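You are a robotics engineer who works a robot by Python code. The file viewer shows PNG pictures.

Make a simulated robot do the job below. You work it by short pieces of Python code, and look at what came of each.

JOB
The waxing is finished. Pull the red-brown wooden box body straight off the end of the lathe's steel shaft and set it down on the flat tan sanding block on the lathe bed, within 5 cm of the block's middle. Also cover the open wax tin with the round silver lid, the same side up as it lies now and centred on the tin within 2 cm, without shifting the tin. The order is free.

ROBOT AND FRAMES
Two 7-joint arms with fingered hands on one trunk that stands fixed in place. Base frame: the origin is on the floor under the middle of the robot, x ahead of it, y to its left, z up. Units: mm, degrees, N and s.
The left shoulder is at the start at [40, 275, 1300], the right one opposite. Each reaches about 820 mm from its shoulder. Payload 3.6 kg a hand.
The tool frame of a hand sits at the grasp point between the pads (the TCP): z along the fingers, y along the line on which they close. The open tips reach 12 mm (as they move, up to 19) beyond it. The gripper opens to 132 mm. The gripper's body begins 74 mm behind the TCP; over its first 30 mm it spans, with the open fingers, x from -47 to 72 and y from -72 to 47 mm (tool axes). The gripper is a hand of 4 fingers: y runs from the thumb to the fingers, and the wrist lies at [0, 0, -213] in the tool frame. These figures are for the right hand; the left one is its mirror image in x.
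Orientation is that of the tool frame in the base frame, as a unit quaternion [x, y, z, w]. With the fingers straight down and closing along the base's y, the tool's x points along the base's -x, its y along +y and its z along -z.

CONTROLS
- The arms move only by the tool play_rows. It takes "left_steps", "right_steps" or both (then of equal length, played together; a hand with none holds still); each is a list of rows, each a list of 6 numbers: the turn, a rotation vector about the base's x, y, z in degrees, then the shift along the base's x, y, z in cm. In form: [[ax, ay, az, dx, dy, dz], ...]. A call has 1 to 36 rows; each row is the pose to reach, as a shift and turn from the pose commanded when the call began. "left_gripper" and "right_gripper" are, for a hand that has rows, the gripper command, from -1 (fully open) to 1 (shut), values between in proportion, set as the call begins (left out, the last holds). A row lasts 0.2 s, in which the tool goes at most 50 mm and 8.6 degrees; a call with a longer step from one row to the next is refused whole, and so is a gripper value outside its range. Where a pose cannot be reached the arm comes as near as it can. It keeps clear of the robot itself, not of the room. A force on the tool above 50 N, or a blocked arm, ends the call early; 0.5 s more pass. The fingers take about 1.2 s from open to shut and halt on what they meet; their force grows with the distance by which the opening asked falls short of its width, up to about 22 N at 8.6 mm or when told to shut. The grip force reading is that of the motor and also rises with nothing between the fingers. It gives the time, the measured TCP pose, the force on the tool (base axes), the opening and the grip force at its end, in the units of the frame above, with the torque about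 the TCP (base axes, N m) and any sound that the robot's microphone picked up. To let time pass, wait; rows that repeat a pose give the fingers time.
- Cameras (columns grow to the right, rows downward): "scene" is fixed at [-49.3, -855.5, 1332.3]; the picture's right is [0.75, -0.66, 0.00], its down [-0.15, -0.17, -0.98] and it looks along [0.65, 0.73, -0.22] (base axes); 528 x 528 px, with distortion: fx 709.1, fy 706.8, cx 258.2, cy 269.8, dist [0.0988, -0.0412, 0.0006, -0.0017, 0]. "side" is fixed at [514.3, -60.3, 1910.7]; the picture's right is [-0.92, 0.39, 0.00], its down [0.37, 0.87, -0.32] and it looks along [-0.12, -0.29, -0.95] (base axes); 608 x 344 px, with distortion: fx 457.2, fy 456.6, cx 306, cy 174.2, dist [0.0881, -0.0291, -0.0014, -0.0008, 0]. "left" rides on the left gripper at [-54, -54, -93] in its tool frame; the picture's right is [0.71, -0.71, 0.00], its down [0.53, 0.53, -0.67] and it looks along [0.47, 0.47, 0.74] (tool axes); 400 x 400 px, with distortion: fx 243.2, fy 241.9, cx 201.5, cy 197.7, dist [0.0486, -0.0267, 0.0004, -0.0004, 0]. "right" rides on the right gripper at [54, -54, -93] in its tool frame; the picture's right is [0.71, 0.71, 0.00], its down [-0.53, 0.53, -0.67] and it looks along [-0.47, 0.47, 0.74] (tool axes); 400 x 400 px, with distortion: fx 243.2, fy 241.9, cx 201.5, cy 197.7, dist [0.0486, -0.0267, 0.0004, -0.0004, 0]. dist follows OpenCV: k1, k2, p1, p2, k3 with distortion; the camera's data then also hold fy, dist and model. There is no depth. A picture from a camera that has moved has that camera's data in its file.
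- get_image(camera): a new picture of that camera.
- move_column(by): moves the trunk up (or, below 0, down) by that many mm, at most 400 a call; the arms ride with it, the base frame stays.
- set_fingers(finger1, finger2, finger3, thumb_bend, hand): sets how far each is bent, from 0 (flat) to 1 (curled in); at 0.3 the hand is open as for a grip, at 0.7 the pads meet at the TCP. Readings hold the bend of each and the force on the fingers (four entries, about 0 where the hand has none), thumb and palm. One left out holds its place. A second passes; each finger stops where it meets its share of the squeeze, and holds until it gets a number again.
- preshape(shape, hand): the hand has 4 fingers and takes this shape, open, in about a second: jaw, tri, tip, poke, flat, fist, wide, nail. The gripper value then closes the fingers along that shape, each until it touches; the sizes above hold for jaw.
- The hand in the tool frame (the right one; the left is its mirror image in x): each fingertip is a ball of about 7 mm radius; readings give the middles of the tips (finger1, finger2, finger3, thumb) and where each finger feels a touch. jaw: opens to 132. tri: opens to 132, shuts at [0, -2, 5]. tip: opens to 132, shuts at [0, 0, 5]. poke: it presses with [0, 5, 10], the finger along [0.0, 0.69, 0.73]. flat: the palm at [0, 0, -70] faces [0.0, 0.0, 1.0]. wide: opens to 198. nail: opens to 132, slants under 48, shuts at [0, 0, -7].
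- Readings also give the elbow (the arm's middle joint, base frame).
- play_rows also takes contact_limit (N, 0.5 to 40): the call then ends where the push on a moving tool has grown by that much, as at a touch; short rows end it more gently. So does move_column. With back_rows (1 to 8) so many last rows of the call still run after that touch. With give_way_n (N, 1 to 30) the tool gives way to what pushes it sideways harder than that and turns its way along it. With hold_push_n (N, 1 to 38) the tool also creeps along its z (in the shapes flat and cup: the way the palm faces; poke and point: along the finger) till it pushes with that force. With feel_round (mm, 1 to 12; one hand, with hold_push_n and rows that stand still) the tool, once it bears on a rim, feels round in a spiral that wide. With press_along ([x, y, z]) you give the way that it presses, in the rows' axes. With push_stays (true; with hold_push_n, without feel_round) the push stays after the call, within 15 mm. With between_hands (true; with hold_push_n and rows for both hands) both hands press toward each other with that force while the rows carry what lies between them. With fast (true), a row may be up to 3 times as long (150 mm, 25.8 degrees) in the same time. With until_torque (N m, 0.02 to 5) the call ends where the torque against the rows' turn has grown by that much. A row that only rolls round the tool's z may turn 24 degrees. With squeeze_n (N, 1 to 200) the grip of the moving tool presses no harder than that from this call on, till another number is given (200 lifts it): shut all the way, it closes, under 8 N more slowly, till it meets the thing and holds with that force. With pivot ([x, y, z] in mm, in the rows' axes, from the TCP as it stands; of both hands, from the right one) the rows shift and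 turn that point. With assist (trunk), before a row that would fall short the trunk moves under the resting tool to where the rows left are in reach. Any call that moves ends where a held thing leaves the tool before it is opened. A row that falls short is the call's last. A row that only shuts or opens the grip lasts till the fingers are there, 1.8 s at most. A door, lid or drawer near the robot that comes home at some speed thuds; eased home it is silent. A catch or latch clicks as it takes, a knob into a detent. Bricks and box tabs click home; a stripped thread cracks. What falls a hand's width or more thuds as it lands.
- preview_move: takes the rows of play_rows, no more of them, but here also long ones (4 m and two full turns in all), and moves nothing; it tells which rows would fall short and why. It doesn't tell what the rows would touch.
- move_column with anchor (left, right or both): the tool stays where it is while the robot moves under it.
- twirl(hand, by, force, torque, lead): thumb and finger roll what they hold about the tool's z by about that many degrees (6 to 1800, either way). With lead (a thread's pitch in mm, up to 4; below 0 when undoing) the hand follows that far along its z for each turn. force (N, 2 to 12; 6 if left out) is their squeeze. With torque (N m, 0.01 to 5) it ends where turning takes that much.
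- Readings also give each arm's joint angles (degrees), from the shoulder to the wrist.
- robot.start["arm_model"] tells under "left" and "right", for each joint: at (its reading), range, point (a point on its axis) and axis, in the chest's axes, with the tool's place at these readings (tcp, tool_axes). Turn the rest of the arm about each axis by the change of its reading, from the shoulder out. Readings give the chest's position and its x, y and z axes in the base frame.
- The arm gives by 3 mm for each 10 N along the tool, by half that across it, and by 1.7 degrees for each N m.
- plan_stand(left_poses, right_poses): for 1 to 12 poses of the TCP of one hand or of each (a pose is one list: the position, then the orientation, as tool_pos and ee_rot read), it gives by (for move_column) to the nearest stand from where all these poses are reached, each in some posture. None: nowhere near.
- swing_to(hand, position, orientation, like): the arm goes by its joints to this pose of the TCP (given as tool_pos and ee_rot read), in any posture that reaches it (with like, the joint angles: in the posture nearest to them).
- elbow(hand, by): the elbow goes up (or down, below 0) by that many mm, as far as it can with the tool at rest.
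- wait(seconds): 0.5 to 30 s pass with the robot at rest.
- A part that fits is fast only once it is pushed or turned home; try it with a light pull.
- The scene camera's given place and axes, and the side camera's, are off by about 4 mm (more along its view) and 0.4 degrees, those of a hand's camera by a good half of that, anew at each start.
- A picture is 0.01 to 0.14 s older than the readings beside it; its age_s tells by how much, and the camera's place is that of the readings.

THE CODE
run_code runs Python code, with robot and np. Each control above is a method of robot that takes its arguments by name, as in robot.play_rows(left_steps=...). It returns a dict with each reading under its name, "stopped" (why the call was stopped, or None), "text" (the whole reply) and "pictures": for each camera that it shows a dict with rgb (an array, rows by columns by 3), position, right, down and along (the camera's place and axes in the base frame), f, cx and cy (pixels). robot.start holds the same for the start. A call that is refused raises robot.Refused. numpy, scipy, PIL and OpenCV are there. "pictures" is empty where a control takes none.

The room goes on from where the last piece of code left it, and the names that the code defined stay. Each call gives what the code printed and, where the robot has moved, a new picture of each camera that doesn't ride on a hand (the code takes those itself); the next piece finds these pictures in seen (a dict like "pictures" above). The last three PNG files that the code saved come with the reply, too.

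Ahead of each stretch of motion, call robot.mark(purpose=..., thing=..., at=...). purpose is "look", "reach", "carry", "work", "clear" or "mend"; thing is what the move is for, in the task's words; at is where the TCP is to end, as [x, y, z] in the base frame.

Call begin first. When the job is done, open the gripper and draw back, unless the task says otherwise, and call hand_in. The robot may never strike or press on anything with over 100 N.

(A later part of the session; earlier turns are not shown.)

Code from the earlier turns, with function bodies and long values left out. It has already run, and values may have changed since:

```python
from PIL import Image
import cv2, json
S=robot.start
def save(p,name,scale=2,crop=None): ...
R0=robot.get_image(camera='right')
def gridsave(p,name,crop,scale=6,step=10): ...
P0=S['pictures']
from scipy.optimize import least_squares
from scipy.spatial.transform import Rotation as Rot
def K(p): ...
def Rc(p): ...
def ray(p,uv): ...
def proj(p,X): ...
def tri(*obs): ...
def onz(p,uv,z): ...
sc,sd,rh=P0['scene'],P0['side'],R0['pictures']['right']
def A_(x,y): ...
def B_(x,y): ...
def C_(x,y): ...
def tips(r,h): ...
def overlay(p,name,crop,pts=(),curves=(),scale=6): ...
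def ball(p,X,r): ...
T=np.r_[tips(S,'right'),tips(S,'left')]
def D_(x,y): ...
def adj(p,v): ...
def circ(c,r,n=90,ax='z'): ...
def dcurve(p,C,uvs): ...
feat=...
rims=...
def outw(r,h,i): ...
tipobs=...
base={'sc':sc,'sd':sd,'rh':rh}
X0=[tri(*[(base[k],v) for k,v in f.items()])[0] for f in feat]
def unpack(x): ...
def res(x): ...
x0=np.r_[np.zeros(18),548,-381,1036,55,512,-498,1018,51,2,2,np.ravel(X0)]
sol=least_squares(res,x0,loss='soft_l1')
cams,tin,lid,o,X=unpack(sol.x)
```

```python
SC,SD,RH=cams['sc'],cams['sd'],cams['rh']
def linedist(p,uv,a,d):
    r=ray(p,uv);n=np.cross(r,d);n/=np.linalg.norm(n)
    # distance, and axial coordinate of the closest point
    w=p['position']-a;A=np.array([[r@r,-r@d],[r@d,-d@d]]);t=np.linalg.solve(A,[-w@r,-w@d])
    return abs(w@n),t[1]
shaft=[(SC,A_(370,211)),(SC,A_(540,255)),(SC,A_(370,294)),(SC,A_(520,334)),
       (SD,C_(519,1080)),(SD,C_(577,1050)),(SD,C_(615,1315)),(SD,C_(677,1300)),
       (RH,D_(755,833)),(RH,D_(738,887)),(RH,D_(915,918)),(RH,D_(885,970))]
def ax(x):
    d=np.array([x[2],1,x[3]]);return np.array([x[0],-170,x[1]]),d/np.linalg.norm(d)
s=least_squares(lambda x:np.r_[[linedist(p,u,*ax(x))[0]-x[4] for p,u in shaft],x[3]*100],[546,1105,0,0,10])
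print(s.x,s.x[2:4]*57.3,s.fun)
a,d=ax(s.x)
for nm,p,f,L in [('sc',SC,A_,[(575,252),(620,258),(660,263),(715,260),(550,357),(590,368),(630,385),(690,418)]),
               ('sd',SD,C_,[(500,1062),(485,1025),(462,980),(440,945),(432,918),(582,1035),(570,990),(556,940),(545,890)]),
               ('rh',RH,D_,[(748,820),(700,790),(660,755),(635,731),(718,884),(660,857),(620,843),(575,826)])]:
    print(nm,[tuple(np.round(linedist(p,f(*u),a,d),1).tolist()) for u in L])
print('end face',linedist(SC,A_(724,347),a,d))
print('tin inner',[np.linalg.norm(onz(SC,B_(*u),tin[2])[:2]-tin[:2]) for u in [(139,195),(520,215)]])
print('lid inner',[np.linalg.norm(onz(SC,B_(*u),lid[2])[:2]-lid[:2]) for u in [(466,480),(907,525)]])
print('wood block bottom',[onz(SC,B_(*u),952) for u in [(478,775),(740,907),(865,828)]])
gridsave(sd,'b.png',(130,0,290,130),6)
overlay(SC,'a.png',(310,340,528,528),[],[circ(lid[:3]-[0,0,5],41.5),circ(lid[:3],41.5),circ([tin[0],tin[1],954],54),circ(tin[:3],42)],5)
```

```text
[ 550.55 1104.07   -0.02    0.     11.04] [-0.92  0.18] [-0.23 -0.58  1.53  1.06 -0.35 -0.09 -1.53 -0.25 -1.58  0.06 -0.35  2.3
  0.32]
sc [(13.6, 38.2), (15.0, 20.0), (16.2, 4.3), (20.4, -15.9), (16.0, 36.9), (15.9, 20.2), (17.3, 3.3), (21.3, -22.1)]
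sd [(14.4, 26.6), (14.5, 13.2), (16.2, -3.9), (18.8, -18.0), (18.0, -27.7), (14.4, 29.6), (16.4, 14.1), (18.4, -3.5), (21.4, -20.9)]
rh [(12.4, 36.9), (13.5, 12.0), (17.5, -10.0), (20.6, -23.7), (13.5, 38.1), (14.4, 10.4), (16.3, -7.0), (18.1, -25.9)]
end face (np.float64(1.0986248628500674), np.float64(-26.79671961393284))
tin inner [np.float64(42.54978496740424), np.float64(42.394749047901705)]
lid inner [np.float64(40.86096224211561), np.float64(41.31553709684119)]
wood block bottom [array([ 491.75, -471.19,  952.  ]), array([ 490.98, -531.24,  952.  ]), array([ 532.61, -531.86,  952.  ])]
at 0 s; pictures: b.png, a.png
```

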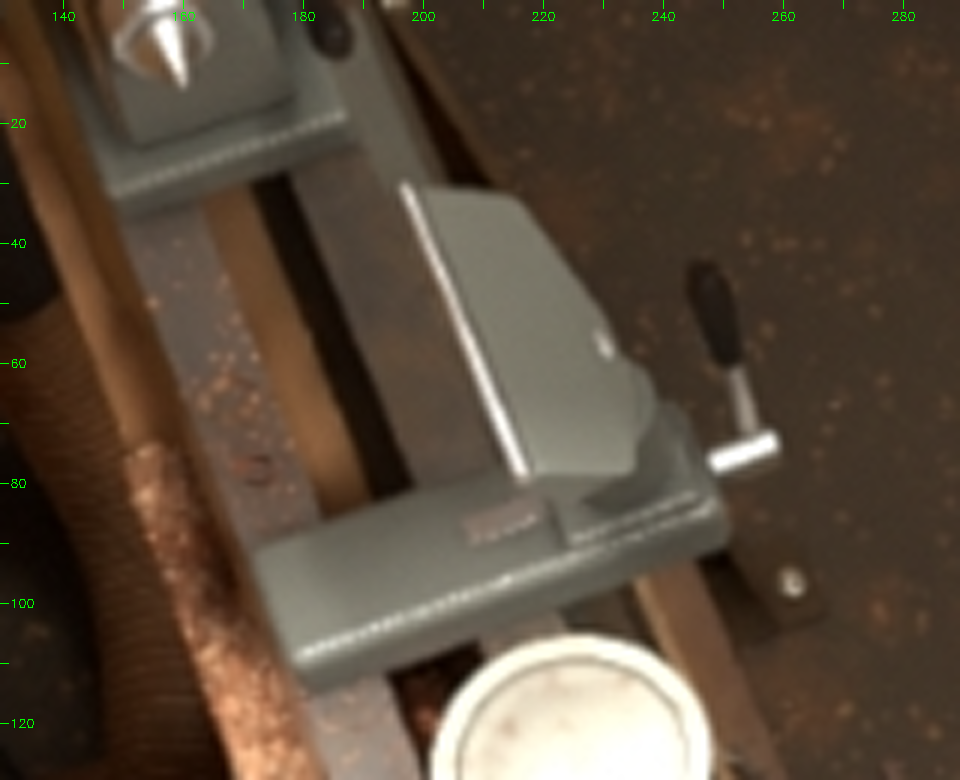

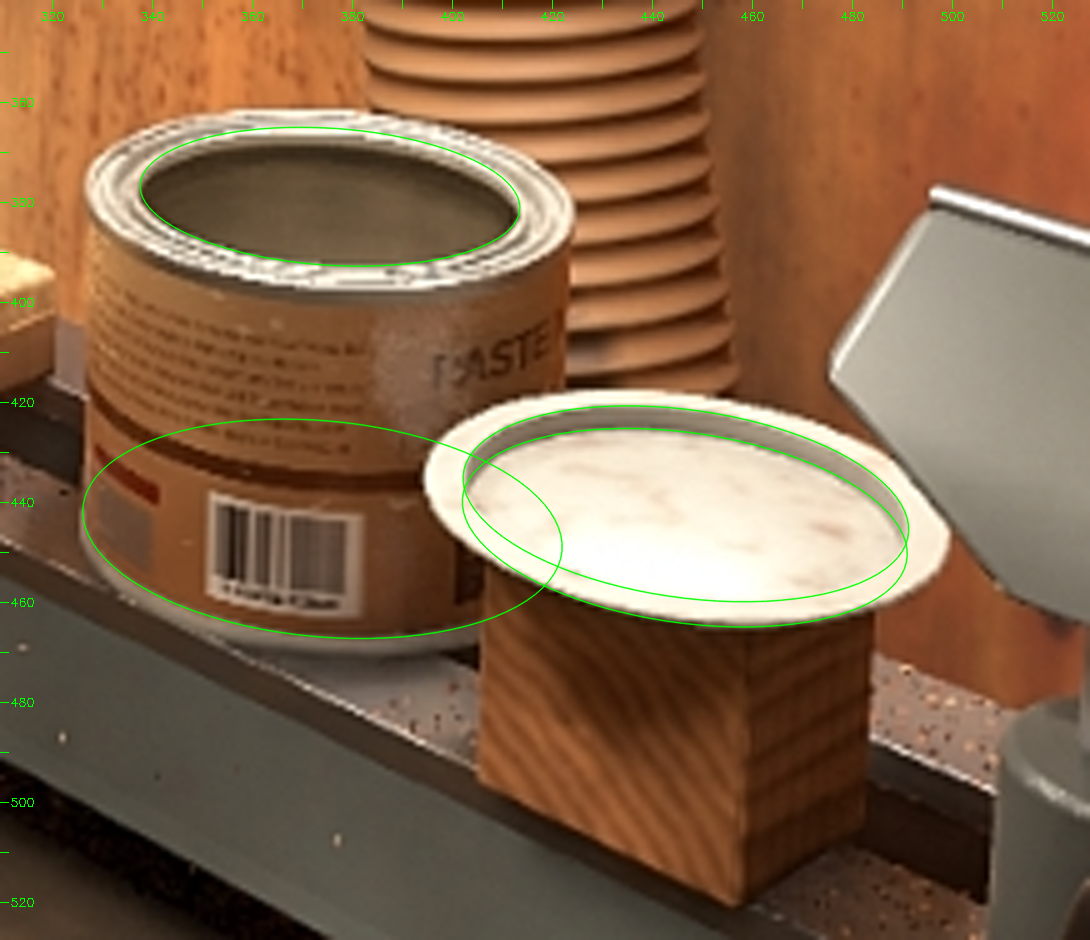

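```python
print('rest top',tri((SC,B_(932,190)),(SD,(216.5,79.5))))
print('rest corner',tri((SC,B_(832,375)),(SD,(235,78))))
print('rest far end',onz(SD,(197,30),1085))
print('tailstock tip',onz(SD,(160,14),1104))
print('bed far edge',onz(SD,[C_(105,190),C_(282,680),C_(400,1000),C_(518,1310),(149.5,37)],950))
print('bed near edge',onz(SD,[C_(425,385),C_(550,690),C_(640,900),C_(805,1300)],950))
print('bed near edge sc',onz(SC,[A_(880,1103),B_(130,600),B_(400,735),B_(800,935)],950))
print(robot.preview_move.__doc__)
print(robot.play_rows.__doc__)
I1=robot.get_image(camera='side')['pictures']['side']
gridsave(I1,'a.png',(230,240,310,344),10)
I2=robot.get_image(camera='scene')['pictures']['scene']
gridsave(I2,'b.png',(170,245,290,315),10)
```

```text
rest top (array([ 495.27, -558.98, 1101.05]), [array([ 0.4, -0.1]), array([0.1, 0.1])])
rest corner (array([ 459.26, -562.55, 1078.28]), [array([-0.4,  0.1]), array([-0.2, -0.1])])
rest far end [ 492.97 -693.77 1085.  ]
tailstock tip [ 550.54 -743.26 1104.  ]
bed far edge [[ 600.4  -591.41  950.  ]
 [ 603.16 -343.18  950.  ]
 [ 602.94 -197.91  950.  ]
 [ 600.8   -69.26  950.  ]
 [ 600.74 -821.23  950.  ]]
bed near edge [[ 499.87 -445.93  950.  ]
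 [ 499.6  -294.39  950.  ]
 [ 497.71 -196.9   950.  ]
 [ 496.3   -28.73  950.  ]]
bed near edge sc [[ 496.05 -310.94  950.  ]
 [ 496.09 -374.    950.  ]
 [ 495.11 -449.25  950.  ]
 [ 494.31 -541.8   950.  ]]
None
None
at 0 s; pictures: a.png, b.png
```

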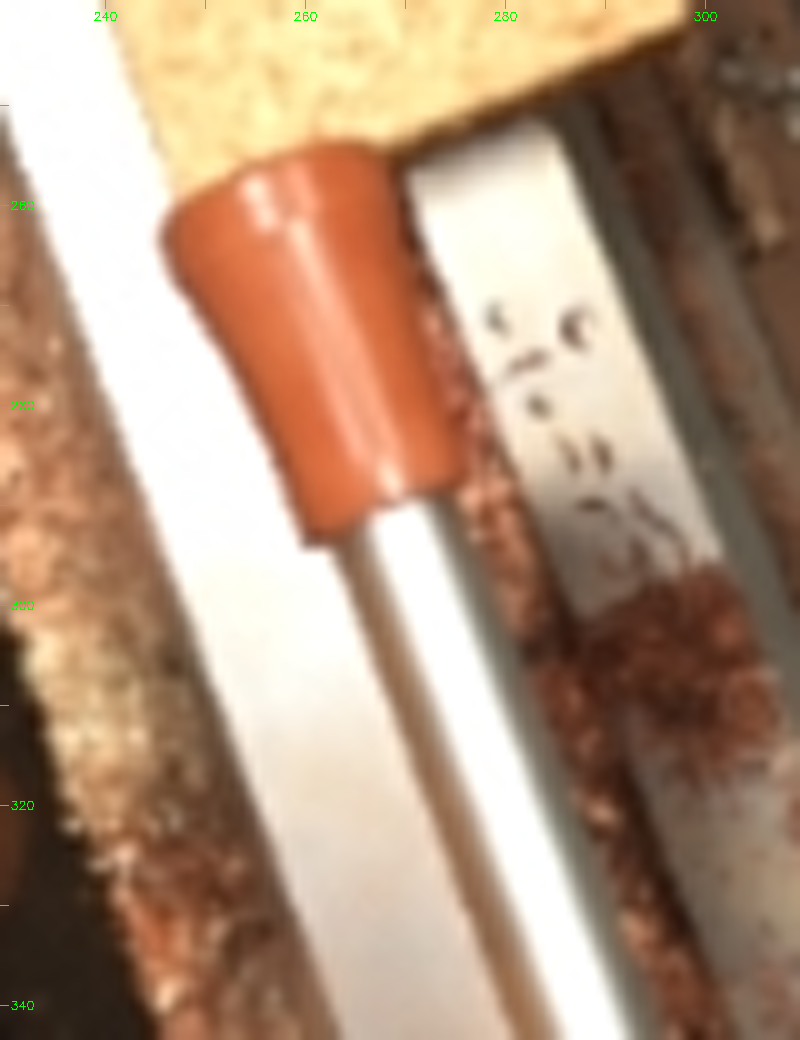

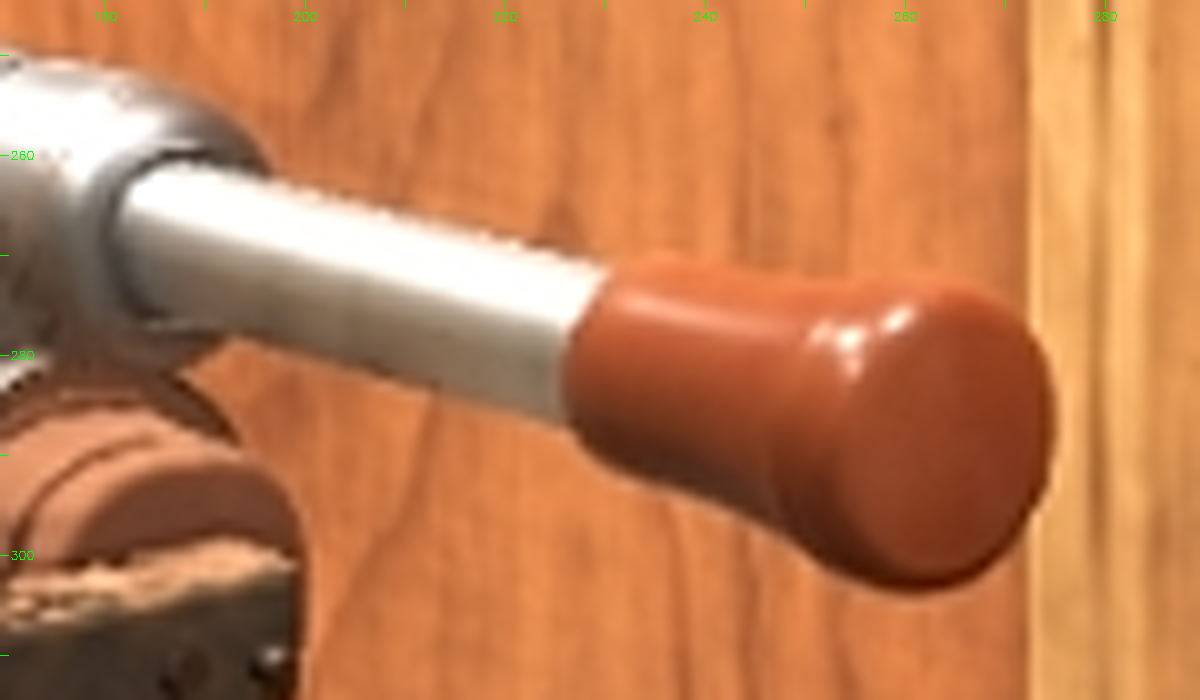

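```python
from scipy.interpolate import CubicSpline, PchipInterpolator
from scipy.spatial.transform import Slerp
Rdown=Rot.from_quat([0,1,0,0])
def Rz(a): return Rot.from_euler('z',a,degrees=True)
def Rx(a): return Rot.from_euler('x',a,degrees=True)
cmd={'p':np.array(S['right_tool_pos'],float),'R':Rot.from_quat(S['right_ee_rot'])}
def torows(poses,c=None):
    c=c or cmd
    return [list(np.r_[np.degrees((R*c['R'].inv()).as_rotvec()),(np.array(p)-c['p'])/10]) for p,R in poses]
Rlid=Rz(-65)*Rdown
print('camera dir',Rlid.apply([54,-54,-93]))
Rbox=Rx(90)*Rz(-45)*Rdown
Rset=Rz(-45)*Rdown
print('camera dir box',Rbox.apply([54,-54,-93]),Rbox.apply([0,0,1]))
poses=[([515,-500,1135],Rlid),([515,-500,1025],Rlid),([515,-500,1070],Rlid),([550,-383,1070],Rlid),([550,-383,1050],Rlid),([550,-370,1085],Rlid),
       ([550,-235,1104],Rbox),([550,-172,1104],Rbox),([550,-245,1104],Rbox),([518,-249,1060],Rset),([518,-249,1010],Rset),([518,-249,1100],Rset)]
pv=robot.preview_move(right_steps=torows(poses))
print(pv['text'])
print(robot.plan_stand(right_poses=[list(np.r_[p,R.as_quat()]) for p,R in poses])['text'])
```

```text
camera dir [-71.76  26.12  93.  ]
camera dir box [-76.37 -93.     0.  ] [ 0.  1. -0.]
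right hand would fall short: row 1, 2, 3, 4, 5, 6, 7, 8, 9, 10, 11, 12 (row 1: joint 1, 2 at its end (1 is at the shoulder); short by 29.0 mm and 6.0 degrees; another posture of the arm reaches the last pose; with assist the robot looks for a place from which the rows are in reach)
right fingertips at the last pose, as now bent (base frame): [[466.0, -198.0, 1096.0], [568.0, -198.0, 1096.0], [568.0, -299.0, 1096.0], [466.0, -300.0, 1096.0]]
by: -100.0
at 0 s; pictures: scene, side
```

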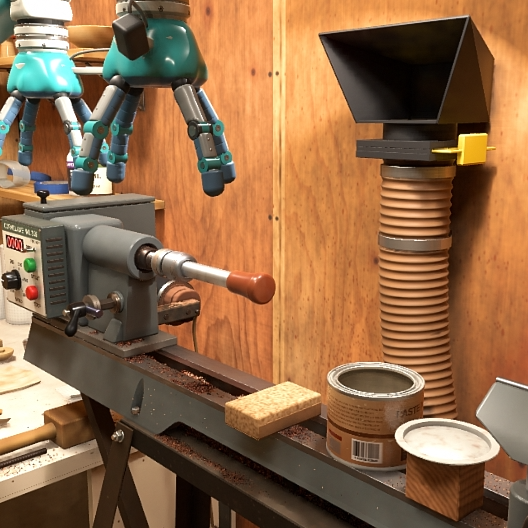

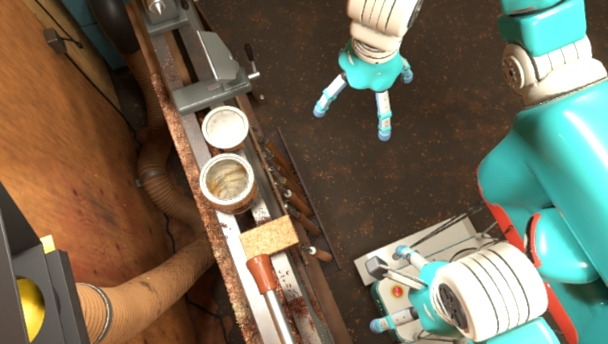

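```python
AM=S['arm_model']
def chest(r): return np.array(r['chest position'],float),np.array(r['chest axes'],float).T
CH=chest(S)
def fk(q,h='right',ch=None,pts=False):
    m=AM[h];cp,cR=ch or CH
    Rm=np.eye(3);t=np.zeros(3);P=[]
    for i in range(7):
        a=np.array(m['axis'][i]);a=a/np.linalg.norm(a);p=np.array(m['point'][i])
        P.append(cp+cR@(Rm@p+t))
        Ri=Rot.from_rotvec(a*np.radians(q[i]-m['at'][i])).as_matrix()
        t=t+Rm@(p-Ri@p);Rm=Rm@Ri
    p=cp+cR@(Rm@np.array(m['tcp'])+t);R=Rot.from_matrix(cR@Rm@np.array(m['tool_axes']).T)
    return (p,R,np.array(P)) if pts else (p,R)
print(fk(S['right_joint angles'])[0],fk(S['right_joint angles'])[1].as_quat())
def ik(p,R,q0,h='right',ch=None,w=0.02,mid=0.0):
    rg=np.array(AM[h]['range']);q0=np.clip(q0,rg[:,0]+.1,rg[:,1]-.1)
    def f(q):
        a,B=fk(q,h,ch);z=(q-rg.mean(1))/(rg[:,1]-rg[:,0])*2
        return np.r_[a-p,np.degrees((B*R.inv()).as_rotvec())*3,w*(q-q0),mid*z**4]
    s=least_squares(f,q0,bounds=(rg[:,0],rg[:,1]),max_nfev=60)
    return s.x,np.linalg.norm(s.fun[:6])
rng=np.random.default_rng(0);rg=np.array(AM['right']['range'])
np.set_printoptions(precision=0,linewidth=160)
for nm,(p,R) in [('lid',poses[1]),('box',poses[7]),('pulled',poses[8]),('set',poses[10])]:
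  for dz in (0,-100):
    ch=(CH[0]+[0,0,dz],CH[1]);print(nm,dz);out=[]
    for k in range(14):
        q,e=ik(np.array(p),R,rng.uniform(rg[:,0],rg[:,1]),ch=ch,w=0.001,mid=1)
        if e<2 and not any(np.abs(q-o).max()<8 for o in out):
            out.append(q);print('  ',q,'elbow',fk(q,ch=ch,pts=True)[2][3])
```

```text
[ 299.14 -341.1  1277.32] [ 0.  1.  0. -0.]
lid 0
   [ 93.  10. 119.  69. -94. -79. -87.] elbow [ 354. -265. 1289.]
   [ 87.   8. 108.  70. -85. -86. -87.] elbow [ 353. -261. 1259.]
   [ 63.  71. -65.  69. -89.  83. 167.] elbow [ 229. -529. 1273.]
   [  51.   65.  -41.   69. -103.   93.  165.] elbow [ 227. -524. 1227.]
   [ 67.  72. -74.  70.  96. -79. -14.] elbow [ 231. -527. 1288.]
   [ 90.   9. 114.  69.  90.  82.  93.] elbow [ 354. -262. 1277.]
lid -100
   [100.  12. 112.  70.  81.  89.  94.] elbow [ 351. -261. 1239.]
   [ 71.  74. -62.  70.  93. -95. -14.] elbow [ 228. -529. 1213.]
   [ 77.  75. -72.  70.  98. -91. -14.] elbow [ 227. -527. 1230.]
   [  99.   75. -110.   70.  -64.   77.  162.] elbow [ 230. -509. 1288.]
   [ 67.  72. -53.  69. -91.  98. 167.] elbow [ 230. -528. 1198.]
box 0
   [  80.   47. -118.   58. -140.  -78.  -85.] elbow [ 317. -425. 1272.]
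   [ 63.  50. -78.  59.   7.  71. 112.] elbow [ 289. -453. 1210.]
   [ 42.  26.  -7.  58. 118. -87. -37.] elbow [ 261. -387. 1090.]
   [ 42.  30. -15.  58. 126. -83. -39.] elbow [ 261. -403. 1100.]
box -100
   [ 76.  59. -87.  69.  16.  67. 116.] elbow [ 286. -473. 1185.]
   [ 47.  35. -13.  68. 127. -79. -25.] elbow [ 273. -421. 1030.]
   [  92.   56. -118.   69. -141.  -73.  -77.] elbow [ 302. -445. 1240.]
   [ 46.  29.  -3.  68. 118. -85. -22.] elbow [ 275. -398. 1015.]
   [ 56.  51. -46.  69. -20.  68. 138.] elbow [ 273. -470. 1099.]
pulled 0
   [ 44.  33.  -7.  48. 124. -95. -42.] elbow [ 263. -418. 1114.]
   [ 59.  52. -71.  49.   1.  83. 115.] elbow [ 277. -465. 1202.]
   [ 45.  40. -23.  48. -41.  89. 133.] elbow [ 262. -439. 1133.]
   [  77.   50. -118.   49. -143.  -88.  -81.] elbow [ 306. -443. 1259.]
pulled -100
   [ 47.  36.  -3.  60. 125. -92. -27.] elbow [ 270. -432. 1036.]
   [  89.   59. -118.   61. -144.  -84.  -74.] elbow [ 289. -465. 1230.]
   [ 72.  62. -83.  61.  12.  78. 119.] elbow [ 272. -490. 1178.]
   [ 63.  60. -63.  61.  -2.  77. 127.] elbow [ 265. -493. 1144.]
set 0
   [ 61. -23.  53.  84. 129. 113. 106.] elbow [ 269. -136. 1128.]
   [110. -20. 136.  84. -97. -71. -86.] elbow [ 294.  -91. 1315.]
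   [ 109.   42. -133.   84.  -50.   47.  171.] elbow [ 323. -362. 1404.]
   [  50.   32.  -28.   84. -128.  112.  172.] elbow [ 286. -395. 1130.]
   [ 81.  52. -87.  85.  94. -74.   3.] elbow [ 311. -437. 1298.]
set -100
   [ 82.  54. -70.  86.  94. -92.   3.] elbow [ 305. -445. 1212.]
   [119. -18. 132.  86.  77.  80.  95.] elbow [ 282.  -86. 1264.]
   [ 107.   54. -110.   86.  117.  -69.   -3.] elbow [ 298. -415. 1312.]
   [ 89.  56. -82.  86. 100. -85.   3.] elbow [ 303. -442. 1244.]
at 0 s; pictures: none, as the robot has not moved
```

```python
print('hood corners',tri((SC,(438,123)),(SD,(66,252))),tri((SC,(467,16)),(SD,(18,279))))
Rlid=Rz(-63)*Rdown
q0=np.array(S['right_joint angles'])
for seed in ([63,71,-65,69,-89,83,167],[80,78,-90,69,-75,80,160]):
    q1,e=ik(np.array([515,-499.5,1150.]),Rlid,np.array(seed,float),w=0.02)
    print('target',q1,e)
    for s_ in np.linspace(0,1,11):
        q=q0+(q1-q0)*s_;p,R,P=fk(q,pts=True)
        tp=p+R.apply(np.array(S['right_fingertips']))
        print(round(s_,1),p,np.round(R.apply([0,0,1])*100),'min tip z',tp[:,2].min().round(),'elbow',P[3])
q=q1
for p,R in [([515,-499.5,1025],Rlid),([550,-383,1050],Rz(-45)*Rdown),([550,-235,1104],Rbox),([550,-172,1104],Rbox),([550,-245,1104],Rbox),([518,-249,1010],Rz(-20)*Rdown)]:
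    q,e=ik(np.array(p,float),R,q,w=0.02,mid=0.5);print(p,q,round(e,1),fk(q,pts=True)[2][3])
```

```text
hood corners (array([ 772., -281., 1304.]), [array([-10.,   5.]), array([-10.,  -6.])]) (array([ 795., -264., 1423.]), [array([-35.,  20.]), array([-43., -28.])])
target [ 75.  74. -62.  69. -86.  97. 164.] 0.0028492425011658533
0.0 [ 299. -341. 1277.] [  -0.    0. -100.] min tip z 1272.0 elbow [  63. -509. 1487.]
0.1 [ 322. -386. 1290.] [  9.   5. -99.] min tip z 1280.0 elbow [  49. -531. 1464.]
0.2 [ 340. -429. 1292.] [ 15.  10. -98.] min tip z 1276.0 elbow [  42. -550. 1438.]
0.3 [ 356. -467. 1284.] [ 20.  14. -97.] min tip z 1263.0 elbow [  44. -565. 1410.]
0.4 [ 373. -497. 1266.] [ 21.  18. -96.] min tip z 1241.0 elbow [  55. -576. 1383.]
0.5 [ 393. -517. 1241.] [ 21.  21. -96.] min tip z 1215.0 elbow [  74. -582. 1358.]
0.6 [ 416. -526. 1214.] [ 18.  22. -96.] min tip z 1189.0 elbow [  99. -582. 1338.]
0.7 [ 440. -526. 1188.] [ 14.  21. -97.] min tip z 1166.0 elbow [ 130. -577. 1323.]
0.8 [ 465. -520. 1167.] [  9.  17. -98.] min tip z 1150.0 elbow [ 163. -566. 1316.]
0.9 [ 490. -510. 1153.] [  4.  10. -99.] min tip z 1142.0 elbow [ 197. -549. 1317.]
1.0 [ 515. -499. 1150.] [   0.   -0. -100.] min tip z 1144.0 elbow [ 229. -526. 1325.]
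target [ 89.  76. -88.  69. -74.  88. 163.] 0.0015946517413790579
0.0 [ 299. -341. 1277.] [  -0.    0. -100.] min tip z 1272.0 elbow [  63. -509. 1487.]
0.1 [ 321. -385. 1287.] [  8.   7. -99.] min tip z 1275.0 elbow [  47. -530. 1465.]
0.2 [ 339. -427. 1286.] [ 14.  14. -98.] min tip z 1267.0 elbow [  40. -549. 1439.]
0.3 [ 356. -462. 1273.] [ 18.  20. -96.] min tip z 1249.0 elbow [  42. -564. 1412.]
0.4 [ 375. -488. 1251.] [ 19.  26. -95.] min tip z 1223.0 elbow [  54. -575. 1386.]
0.5 [ 396. -503. 1224.] [ 18.  29. -94.] min tip z 1195.0 elbow [  75. -581. 1363.]
0.6 [ 420. -508. 1196.] [ 15.  30. -94.] min tip z 1168.0 elbow [ 102. -580. 1347.]
0.7 [ 444. -506. 1170.] [ 11.  29. -95.] min tip z 1147.0 elbow [ 134. -574. 1338.]
0.8 [ 468. -501. 1152.] [  6.  23. -97.] min tip z 1134.0 elbow [ 167. -561. 1338.]
0.9 [ 492. -497. 1144.] [  2.  14. -99.] min tip z 1130.0 elbow [ 199. -543. 1347.]
1.0 [ 515. -500. 1150.] [   0.    0. -100.] min tip z 1144.0 elbow [ 226. -520. 1365.]
[515, -499.5, 1025] [ 77.  73. -90.  70. -76.  73. 163.] 0.0 [ 237. -521. 1316.]
[550, -383, 1050] [ 84.  62. -90.  72. -77.  77. 160.] 0.0 [ 282. -475. 1323.]
[550, -235, 1104] [ 50.  46. -44.  50. -22.  83. 126.] 0.0 [ 266. -457. 1160.]
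[550, -172, 1104] [ 50.  43. -46.  58. -23.  73. 128.] 0.0 [ 271. -444. 1151.]
[550, -245, 1104] [ 50.  46. -45.  49. -21.  85. 125.] 0.0 [ 267. -458. 1163.]
[518, -249, 1010] [ 72.  51. -72.  85. -94.  83. 158.] 0.0 [ 306. -443. 1259.]
at 0 s; pictures: none, as the robot has not moved
```

```python
np.set_printoptions(precision=1,linewidth=160)
robot.mark(purpose='reach',thing='round silver lid',at=[515,-499.5,1025])
p=[515,-499.5,1145]
r=robot.swing_to(hand='right',position=p,orientation=list(Rlid.as_quat()),like=[84,75,-80,69,-78,90,163])
def show(r):
    print('stopped:',r['stopped'])
    print('\n'.join(l for l in r['text'].split('\n') if not l.startswith('left_')))
show(r)
cmd={'p':np.array(p,float),'R':Rlid}
H1=robot.get_image(camera='right')['pictures']['right']
r1=r
overlay(H1,'a.png',(0,0,400,400),[],[circ(tin[:3],tin[3]),circ(lid[:3],lid[3])],3)
```

```text
stopped: None
t: 4.5
right_tool_pos: [515.1, -499.3, 1144.3]
right_ee_rot: [0.522, 0.853, -0.001, -0.001]
right_contact_force: [-0.1, 0.2, -0.2]
right_wrist_torque: [0.02, 0.01, 0.0]
right_finger_gap: 131.9
right_grasp_force: 0.1
right_shape: jaw
right_bend: [0.3, 0.3, 0.3, 0.3]
right_finger forces: [0.0, 0.0, 0.0, 0.1, 0.0, 0.0]
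right_fingertips: [[71.8, 0.1, 4.6], [0.3, 72.7, 4.8], [-72.4, 0.0, 5.5], [-0.2, -72.9, 5.1]]
right_joint angles: [82.9, 76.0, -78.0, 69.1, -78.7, 91.0, 163.3]
right_elbow: [228.3, -524.6, 1347.8]
trunk travel left (down, up): [-550.0, 126.0]
chest position: [1.7, -0.3, 1272.1]
chest axes: [[1.0, -0.0001, -0.005], [0.0001, 1.0, 0.0001], [0.005, -0.0001, 1.0]]
at 4 s; pictures: scene, side, a.png
```

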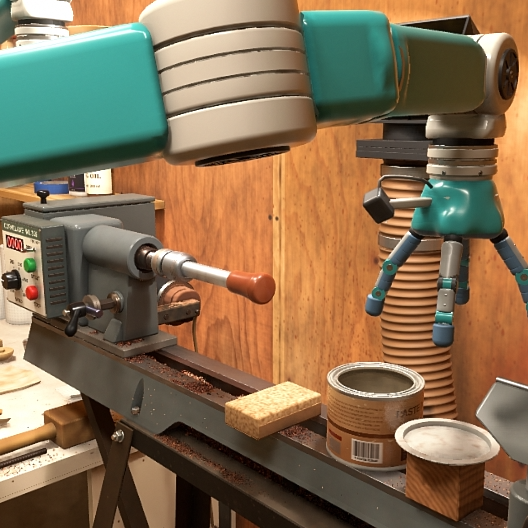

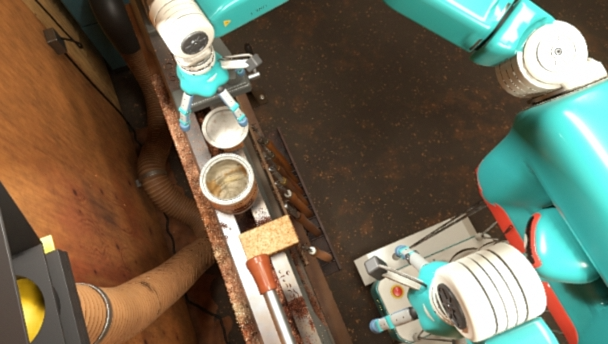

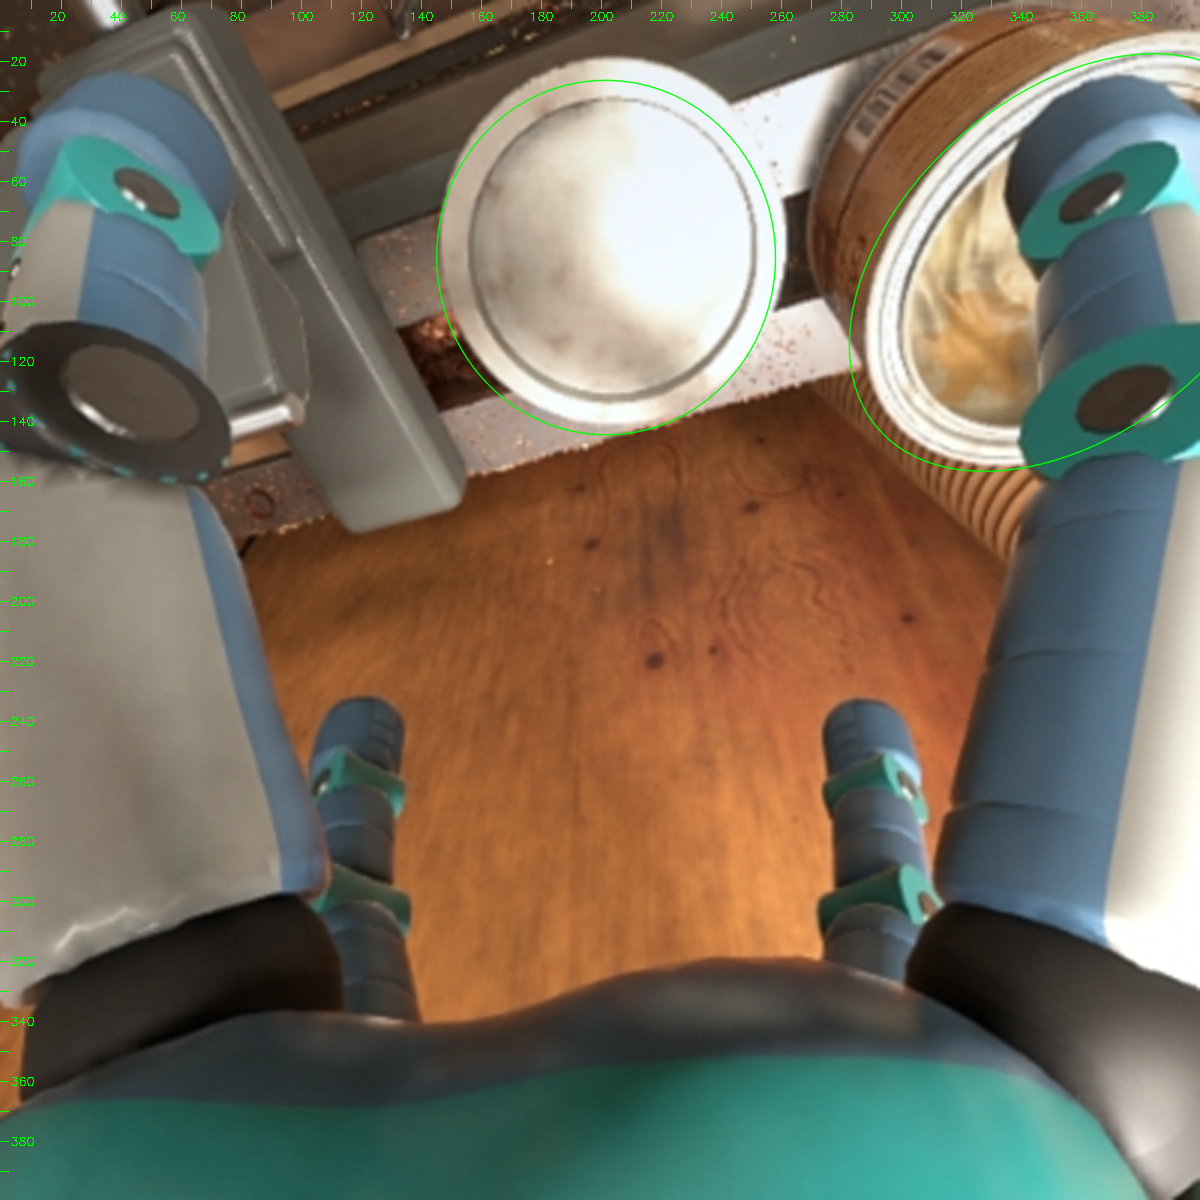

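```python
sc1,sd1=seen['scene'],seen['side']
def like(p,q):
    z=dict(q);z['rgb']=p['rgb'];return z
T1=np.array([tips(r1,'right')[i]+outw(r1,'right',i)*o[0]+[0,0,o[1]] for i in range(4)])
overlay(like(sc1,SC),'a.png',(350,230,528,370),[T1],[ball(SC,X_,8.7) for X_ in T1],6)
overlay(like(sd1,SD),'b.png',(160,50,280,150),[T1],[ball(SD,X_,8.7) for X_ in T1],8)
gridsave(H1,'c.png',(130,0,400,180),4)
```

```text
at 4 s; pictures: a.png, b.png, c.png
```

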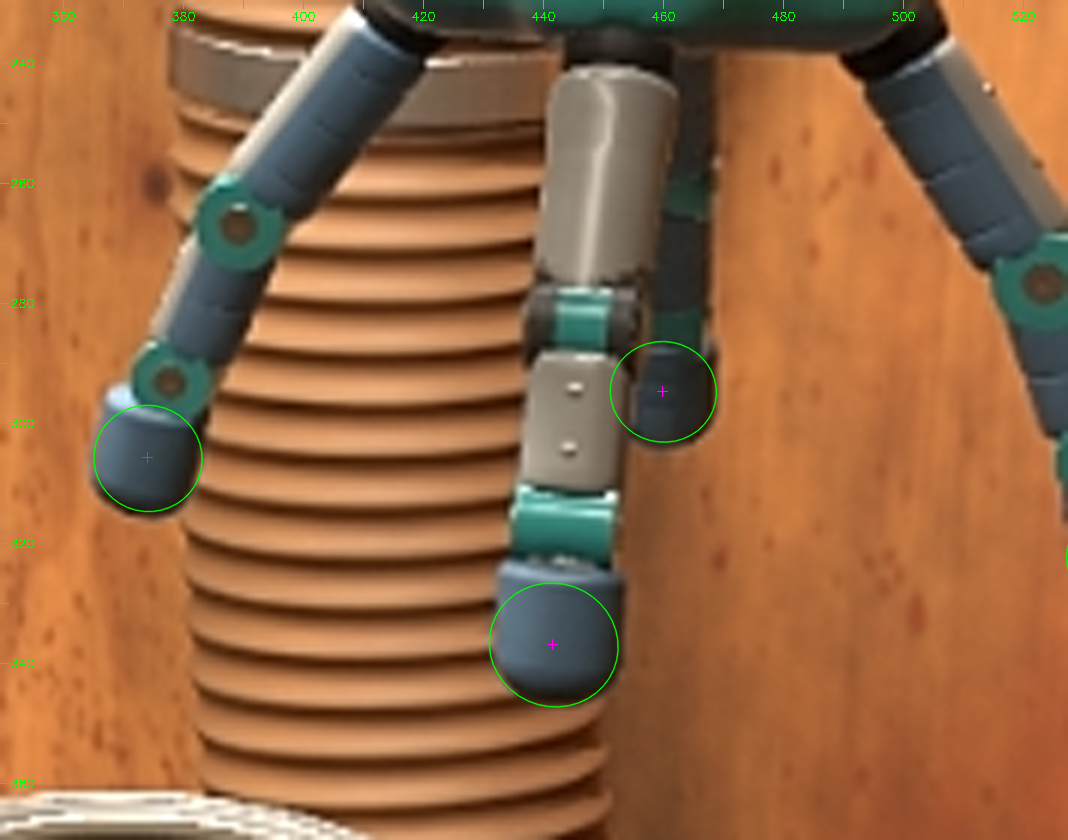

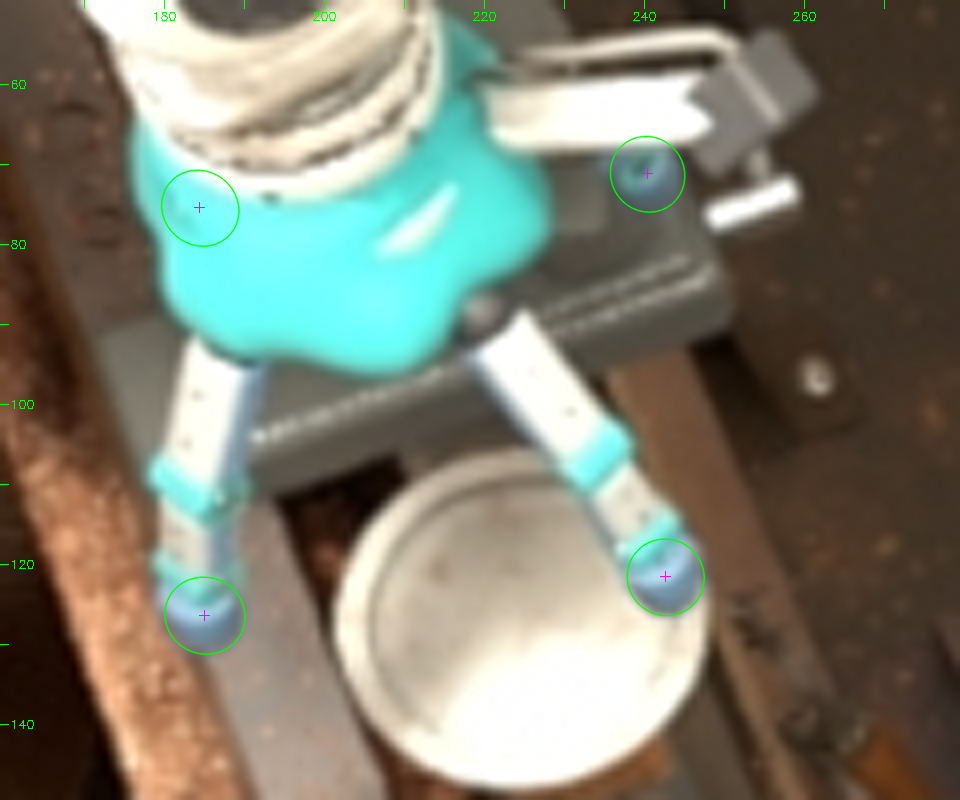

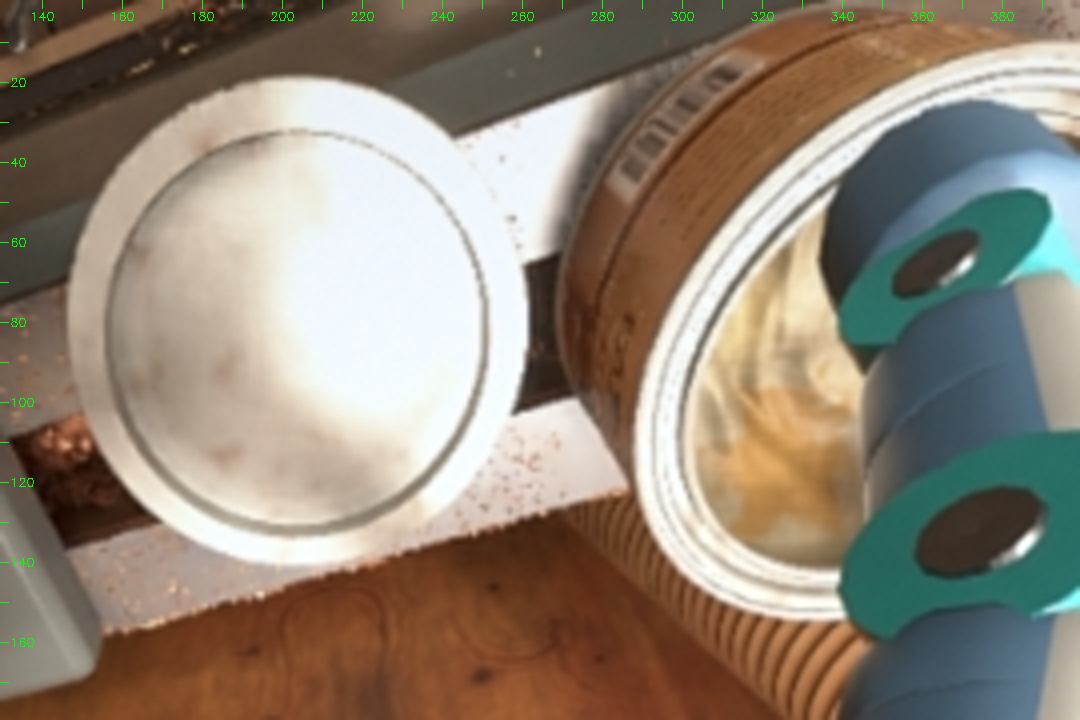

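```python
def adjc(p,v):
    M0=Rc(p).T
    M=M0@Rot.from_rotvec(np.radians(v[3:6])).as_matrix()
    q=dict(p);q['position']=p['position']+M0@v[:3];q['right'],q['down'],q['along']=M.T;return q
def E_(x,y): return (130+x/4-.5,y/4-.5)
hand={'rh':rh,'h1':H1}
rims['lid']['h1']=[E_(68,315),E_(300,75),E_(529,315),E_(295,565),E_(130,152),E_(440,125),E_(130,487),E_(520,385),E_(100,200),E_(370,550)]
rims['tin']['h1']=[E_(635,455),E_(680,290),E_(780,155),E_(900,73),E_(1030,41),E_(680,570),E_(800,620)]
feat.append({'h1':(155,163.5),'sd':(130+288/6-.5,700/6-.5)}) if False else None
tipobs2=[(k,S,h,i,uv) for k,h,i,uv in tipobs]+[
 ('sc',r1,'right',0,(350+146/6-.5,230+462/6-.5)),('sc',r1,'right',3,(350+558/6-.5,230+638/6-.5)),('sc',r1,'right',1,(350+664/6-.5,230+396/6-.5)),
 ('sd',r1,'right',0,(160+666/8-.5,50+577/8-.5)),('sd',r1,'right',1,(160+202/8-.5,50+613/8-.5)),('sd',r1,'right',3,(160+643/8-.5,50+172/8-.5))]
def unpack(x):
    cams={'sc':adj(sc,x[:6]),'sd':adj(sd,x[6:12])}
    for k,v in hand.items(): cams[k]=adjc(v,x[12:18])
    return cams,x[18:22],x[22:26],x[26:28],x[28:].reshape(-1,3)
def res(x):
    cams,tin,lid,o,X=unpack(x); r=[]
    r+=list(x[:18]/np.array([3,3,3,.3,.3,.3]*2+[1.5,1.5,1.5,.2,.2,.2]))
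    for f,Xi in zip(feat,X):
        for k,v in f.items(): r+=list((proj(cams[k],Xi)-v)/0.7)
    for nm,c in (('tin',tin),('lid',lid)):
        for k,v in rims[nm].items(): r+=list(dcurve(cams[k],circ(c[:3],c[3]),v)/0.6)
    for k,rr,h,i,uv in tipobs2:
        r+=list((proj(cams[k],tips(rr,h)[i]+outw(rr,h,i)*o[0]+[0,0,o[1]])-uv)/0.8)
    r+=[(o[0]-2)/1.5,(o[1]-2)/1.0]
    return np.array(r)
x0=sol.x.copy();x0[12:18]=0
sol=least_squares(res,x0,loss='soft_l1')
cams,tin,lid,o,X=unpack(sol.x)
np.set_printoptions(precision=2)
print(sol.x[:18].reshape(3,6));print(tin,lid,o);print(X[:4]);print(np.round(sol.fun,1))
cov=np.linalg.inv(sol.jac.T@sol.jac);print(np.sqrt(np.diag(cov))[12:28])
overlay(cams['h1'],'c.png',(0,0,400,300),[tips(r1,'right')],[circ(tin[:3],tin[3]),circ(lid[:3],lid[3])]+[ball(cams['h1'],X_,8.7) for X_ in T1],3)
```

```text
[[ 1.36 -4.77 -1.33  0.27  0.26 -0.14]
 [-0.76 -1.14 -2.01  0.19 -0.06  0.16]
 [-1.16  1.95  4.86 -0.05 -0.02 -0.16]]
[ 550.64 -381.81 1034.37   54.27] [ 514.9  -498.75 1015.01   49.14] [1.59 2.49]
[[ 463.41 -279.8   976.32]
 [ 463.44 -218.52  977.72]
 [ 571.81 -279.24  977.33]
 [ 573.45 -217.66  977.28]]
[ 0.5 -1.6 -0.4  0.9  0.9 -0.5 -0.3 -0.4 -0.7  0.6 -0.2  0.5 -0.8  1.3  3.2 -0.2 -0.1 -0.8 -1.   0.  -1.  -0.  -0.7 -0.1 -0.2  0.1 -0.3 -0.3  0.1  0.3 -0.1
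 -0.1 -0.6 -0.1  0.3 -0.3 -0.2  0.1 -0.2  0.1 -0.1 -0.   0.2 -0.   0.4  0.2 -0.3  0.   0.8 -0.  -0.8  0.1  0.3  0.   0.7 -0.1  0.2  0.   0.4 -0.  -0.1  0.
 -0.  -0.4 -0.9  0.1 -0.  -0.3 -0.   0.4  0.5 -0.   0.3 -0.2  0.9 -0.3  0.2  0.8  0.1 -1.  -1.3 -1.3 -1.3  1.5  1.7 -0.7  0.1  1.3 -0.6  0.1  0.4  1.   0.
 -0.4  0.2 -0.3  0.6  0.4  0.9  0.7  0.6  0.4  0.8  0.3 -0.1 -0.  -0.1  0.1  0.3  0.1 -0.3 -0.2 -0.8 -1.   0.   0.4 -0.5 -0.9  0.7 -0.3  1.   0.3 -0.2  0.8
  0.7  0.2  0.4  0.1 -0.9  0.3  0.1 -0.3  0.8 -0.2  0.9 -0.4 -0.1  1.7  0.4 -0.5 -0.2 -0.3  0.3  0.1  0.5 -0.  -0.3  0.5]
[0.98 1.24 1.32 0.16 0.12 0.16 0.77 0.66 1.38 0.25 0.7  0.58 1.38 0.24 0.37 1.06]
at 4 s; pictures: c.png
```

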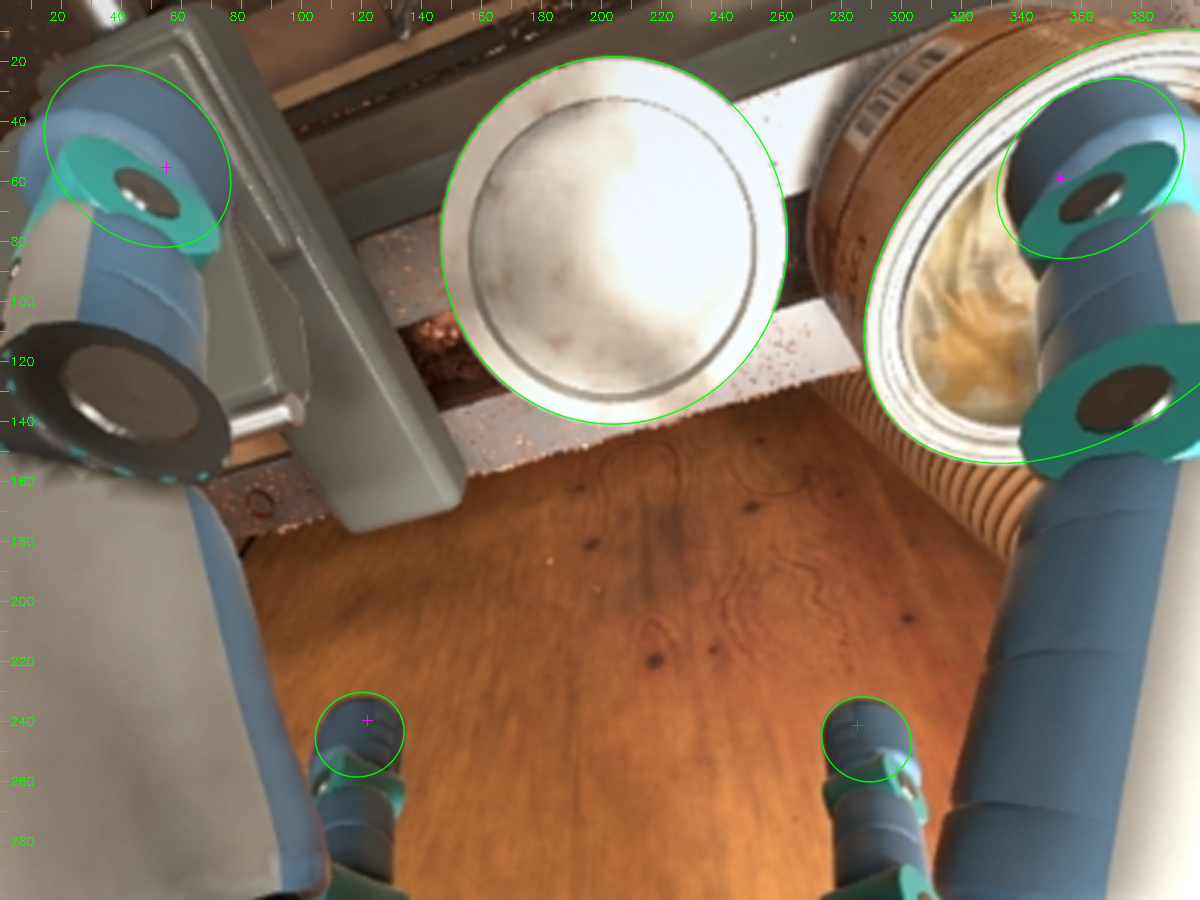

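```python
SC,SD=cams['sc'],cams['sd'];HV=sol.x[12:18]
def ease(n): 
    t=np.arange(1,n+1)/n;return (1-np.cos(np.pi*t))/2
def line(p,R=None,n=6):
    R=cmd['R'] if R is None else R
    sl=Slerp([0,1],Rot.concatenate([cmd['R'],R]))
    return [(cmd['p']+(np.array(p,float)-cmd['p'])*s,sl(min(s,1))) for s in ease(n)]
def play(poses,**kw):
    r=robot.play_rows(right_steps=torows(poses),**kw)
    if r['stopped']:
        cmd['p']=np.array(r['right_tool_pos'],float);cmd['R']=Rot.from_quat(r['right_ee_rot'])
    else: cmd['p']=np.array(poses[-1][0],float);cmd['R']=poses[-1][1]
    show(r);return r
def gv(g): return 1-g/66
def handpic():
    return adjc(robot.get_image(camera='right')['pictures']['right'],HV)
ps=line([514.9,-498.8,1023.5],n=8)
print(robot.preview_move(right_steps=torows(ps))['text'])
r=play(ps,right_gripper=gv(116))
print(tips(r,'right'))
H2=handpic();r2=r
s2=robot.get_image(camera='scene')['pictures']['scene']
overlay(H2,'a.png',(0,0,400,400),[tips(r,'right')],[circ(tin[:3],tin[3]),circ(lid[:3],lid[3])],2)
overlay(like(s2,SC),'b.png',(350,310,528,500),[tips(r,'right')],[circ(lid[:3],lid[3])],5)
```

```text
every row is in reach
right fingertips at the last pose, as now bent (base frame): [[482.0, -435.0, 1018.0], [579.0, -466.0, 1018.0], [548.0, -563.0, 1018.0], [450.0, -532.0, 1018.0]]
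stopped: None
t: 6.3
right_tool_pos: [514.7, -498.7, 1024.0]
right_ee_rot: [0.522, 0.853, -0.002, -0.001]
right_contact_force: [0.3, -0.1, -0.3]
right_wrist_torque: [0.02, -0.03, 0.02]
right_finger_gap: 116.1
right_grasp_force: 0.1
right_shape: jaw
right_bend: [0.35, 0.35, 0.35, 0.35]
right_finger forces: [0.0, 0.1, 0.0, 0.1, 0.1, 0.0]
right_fingertips: [[65.5, 0.2, 5.3], [-0.3, 65.5, 6.1], [-64.8, 0.1, 5.7], [0.6, -64.9, 4.9]]
right_joint angles: [71.0, 72.3, -80.0, 70.1, -81.3, 77.0, 164.2]
right_elbow: [232.9, -522.3, 1299.6]
right joints allow a turn about the tool's z of: [10.0, -330.0]
trunk travel left (down, up): [-550.0, 126.0]
chest position: [1.6, -0.3, 1272.1]
chest axes: [[1.0, -0.0001, -0.0049], [0.0001, 1.0, 0.0001], [0.0049, -0.0001, 1.0]]
[[ 485.05 -440.3  1018.67]
 [ 573.14 -469.17 1017.61]
 [ 544.26 -556.37 1018.32]
 [ 456.62 -527.71 1019.39]]
at 6 s; pictures: scene, side, a.png, b.png
```

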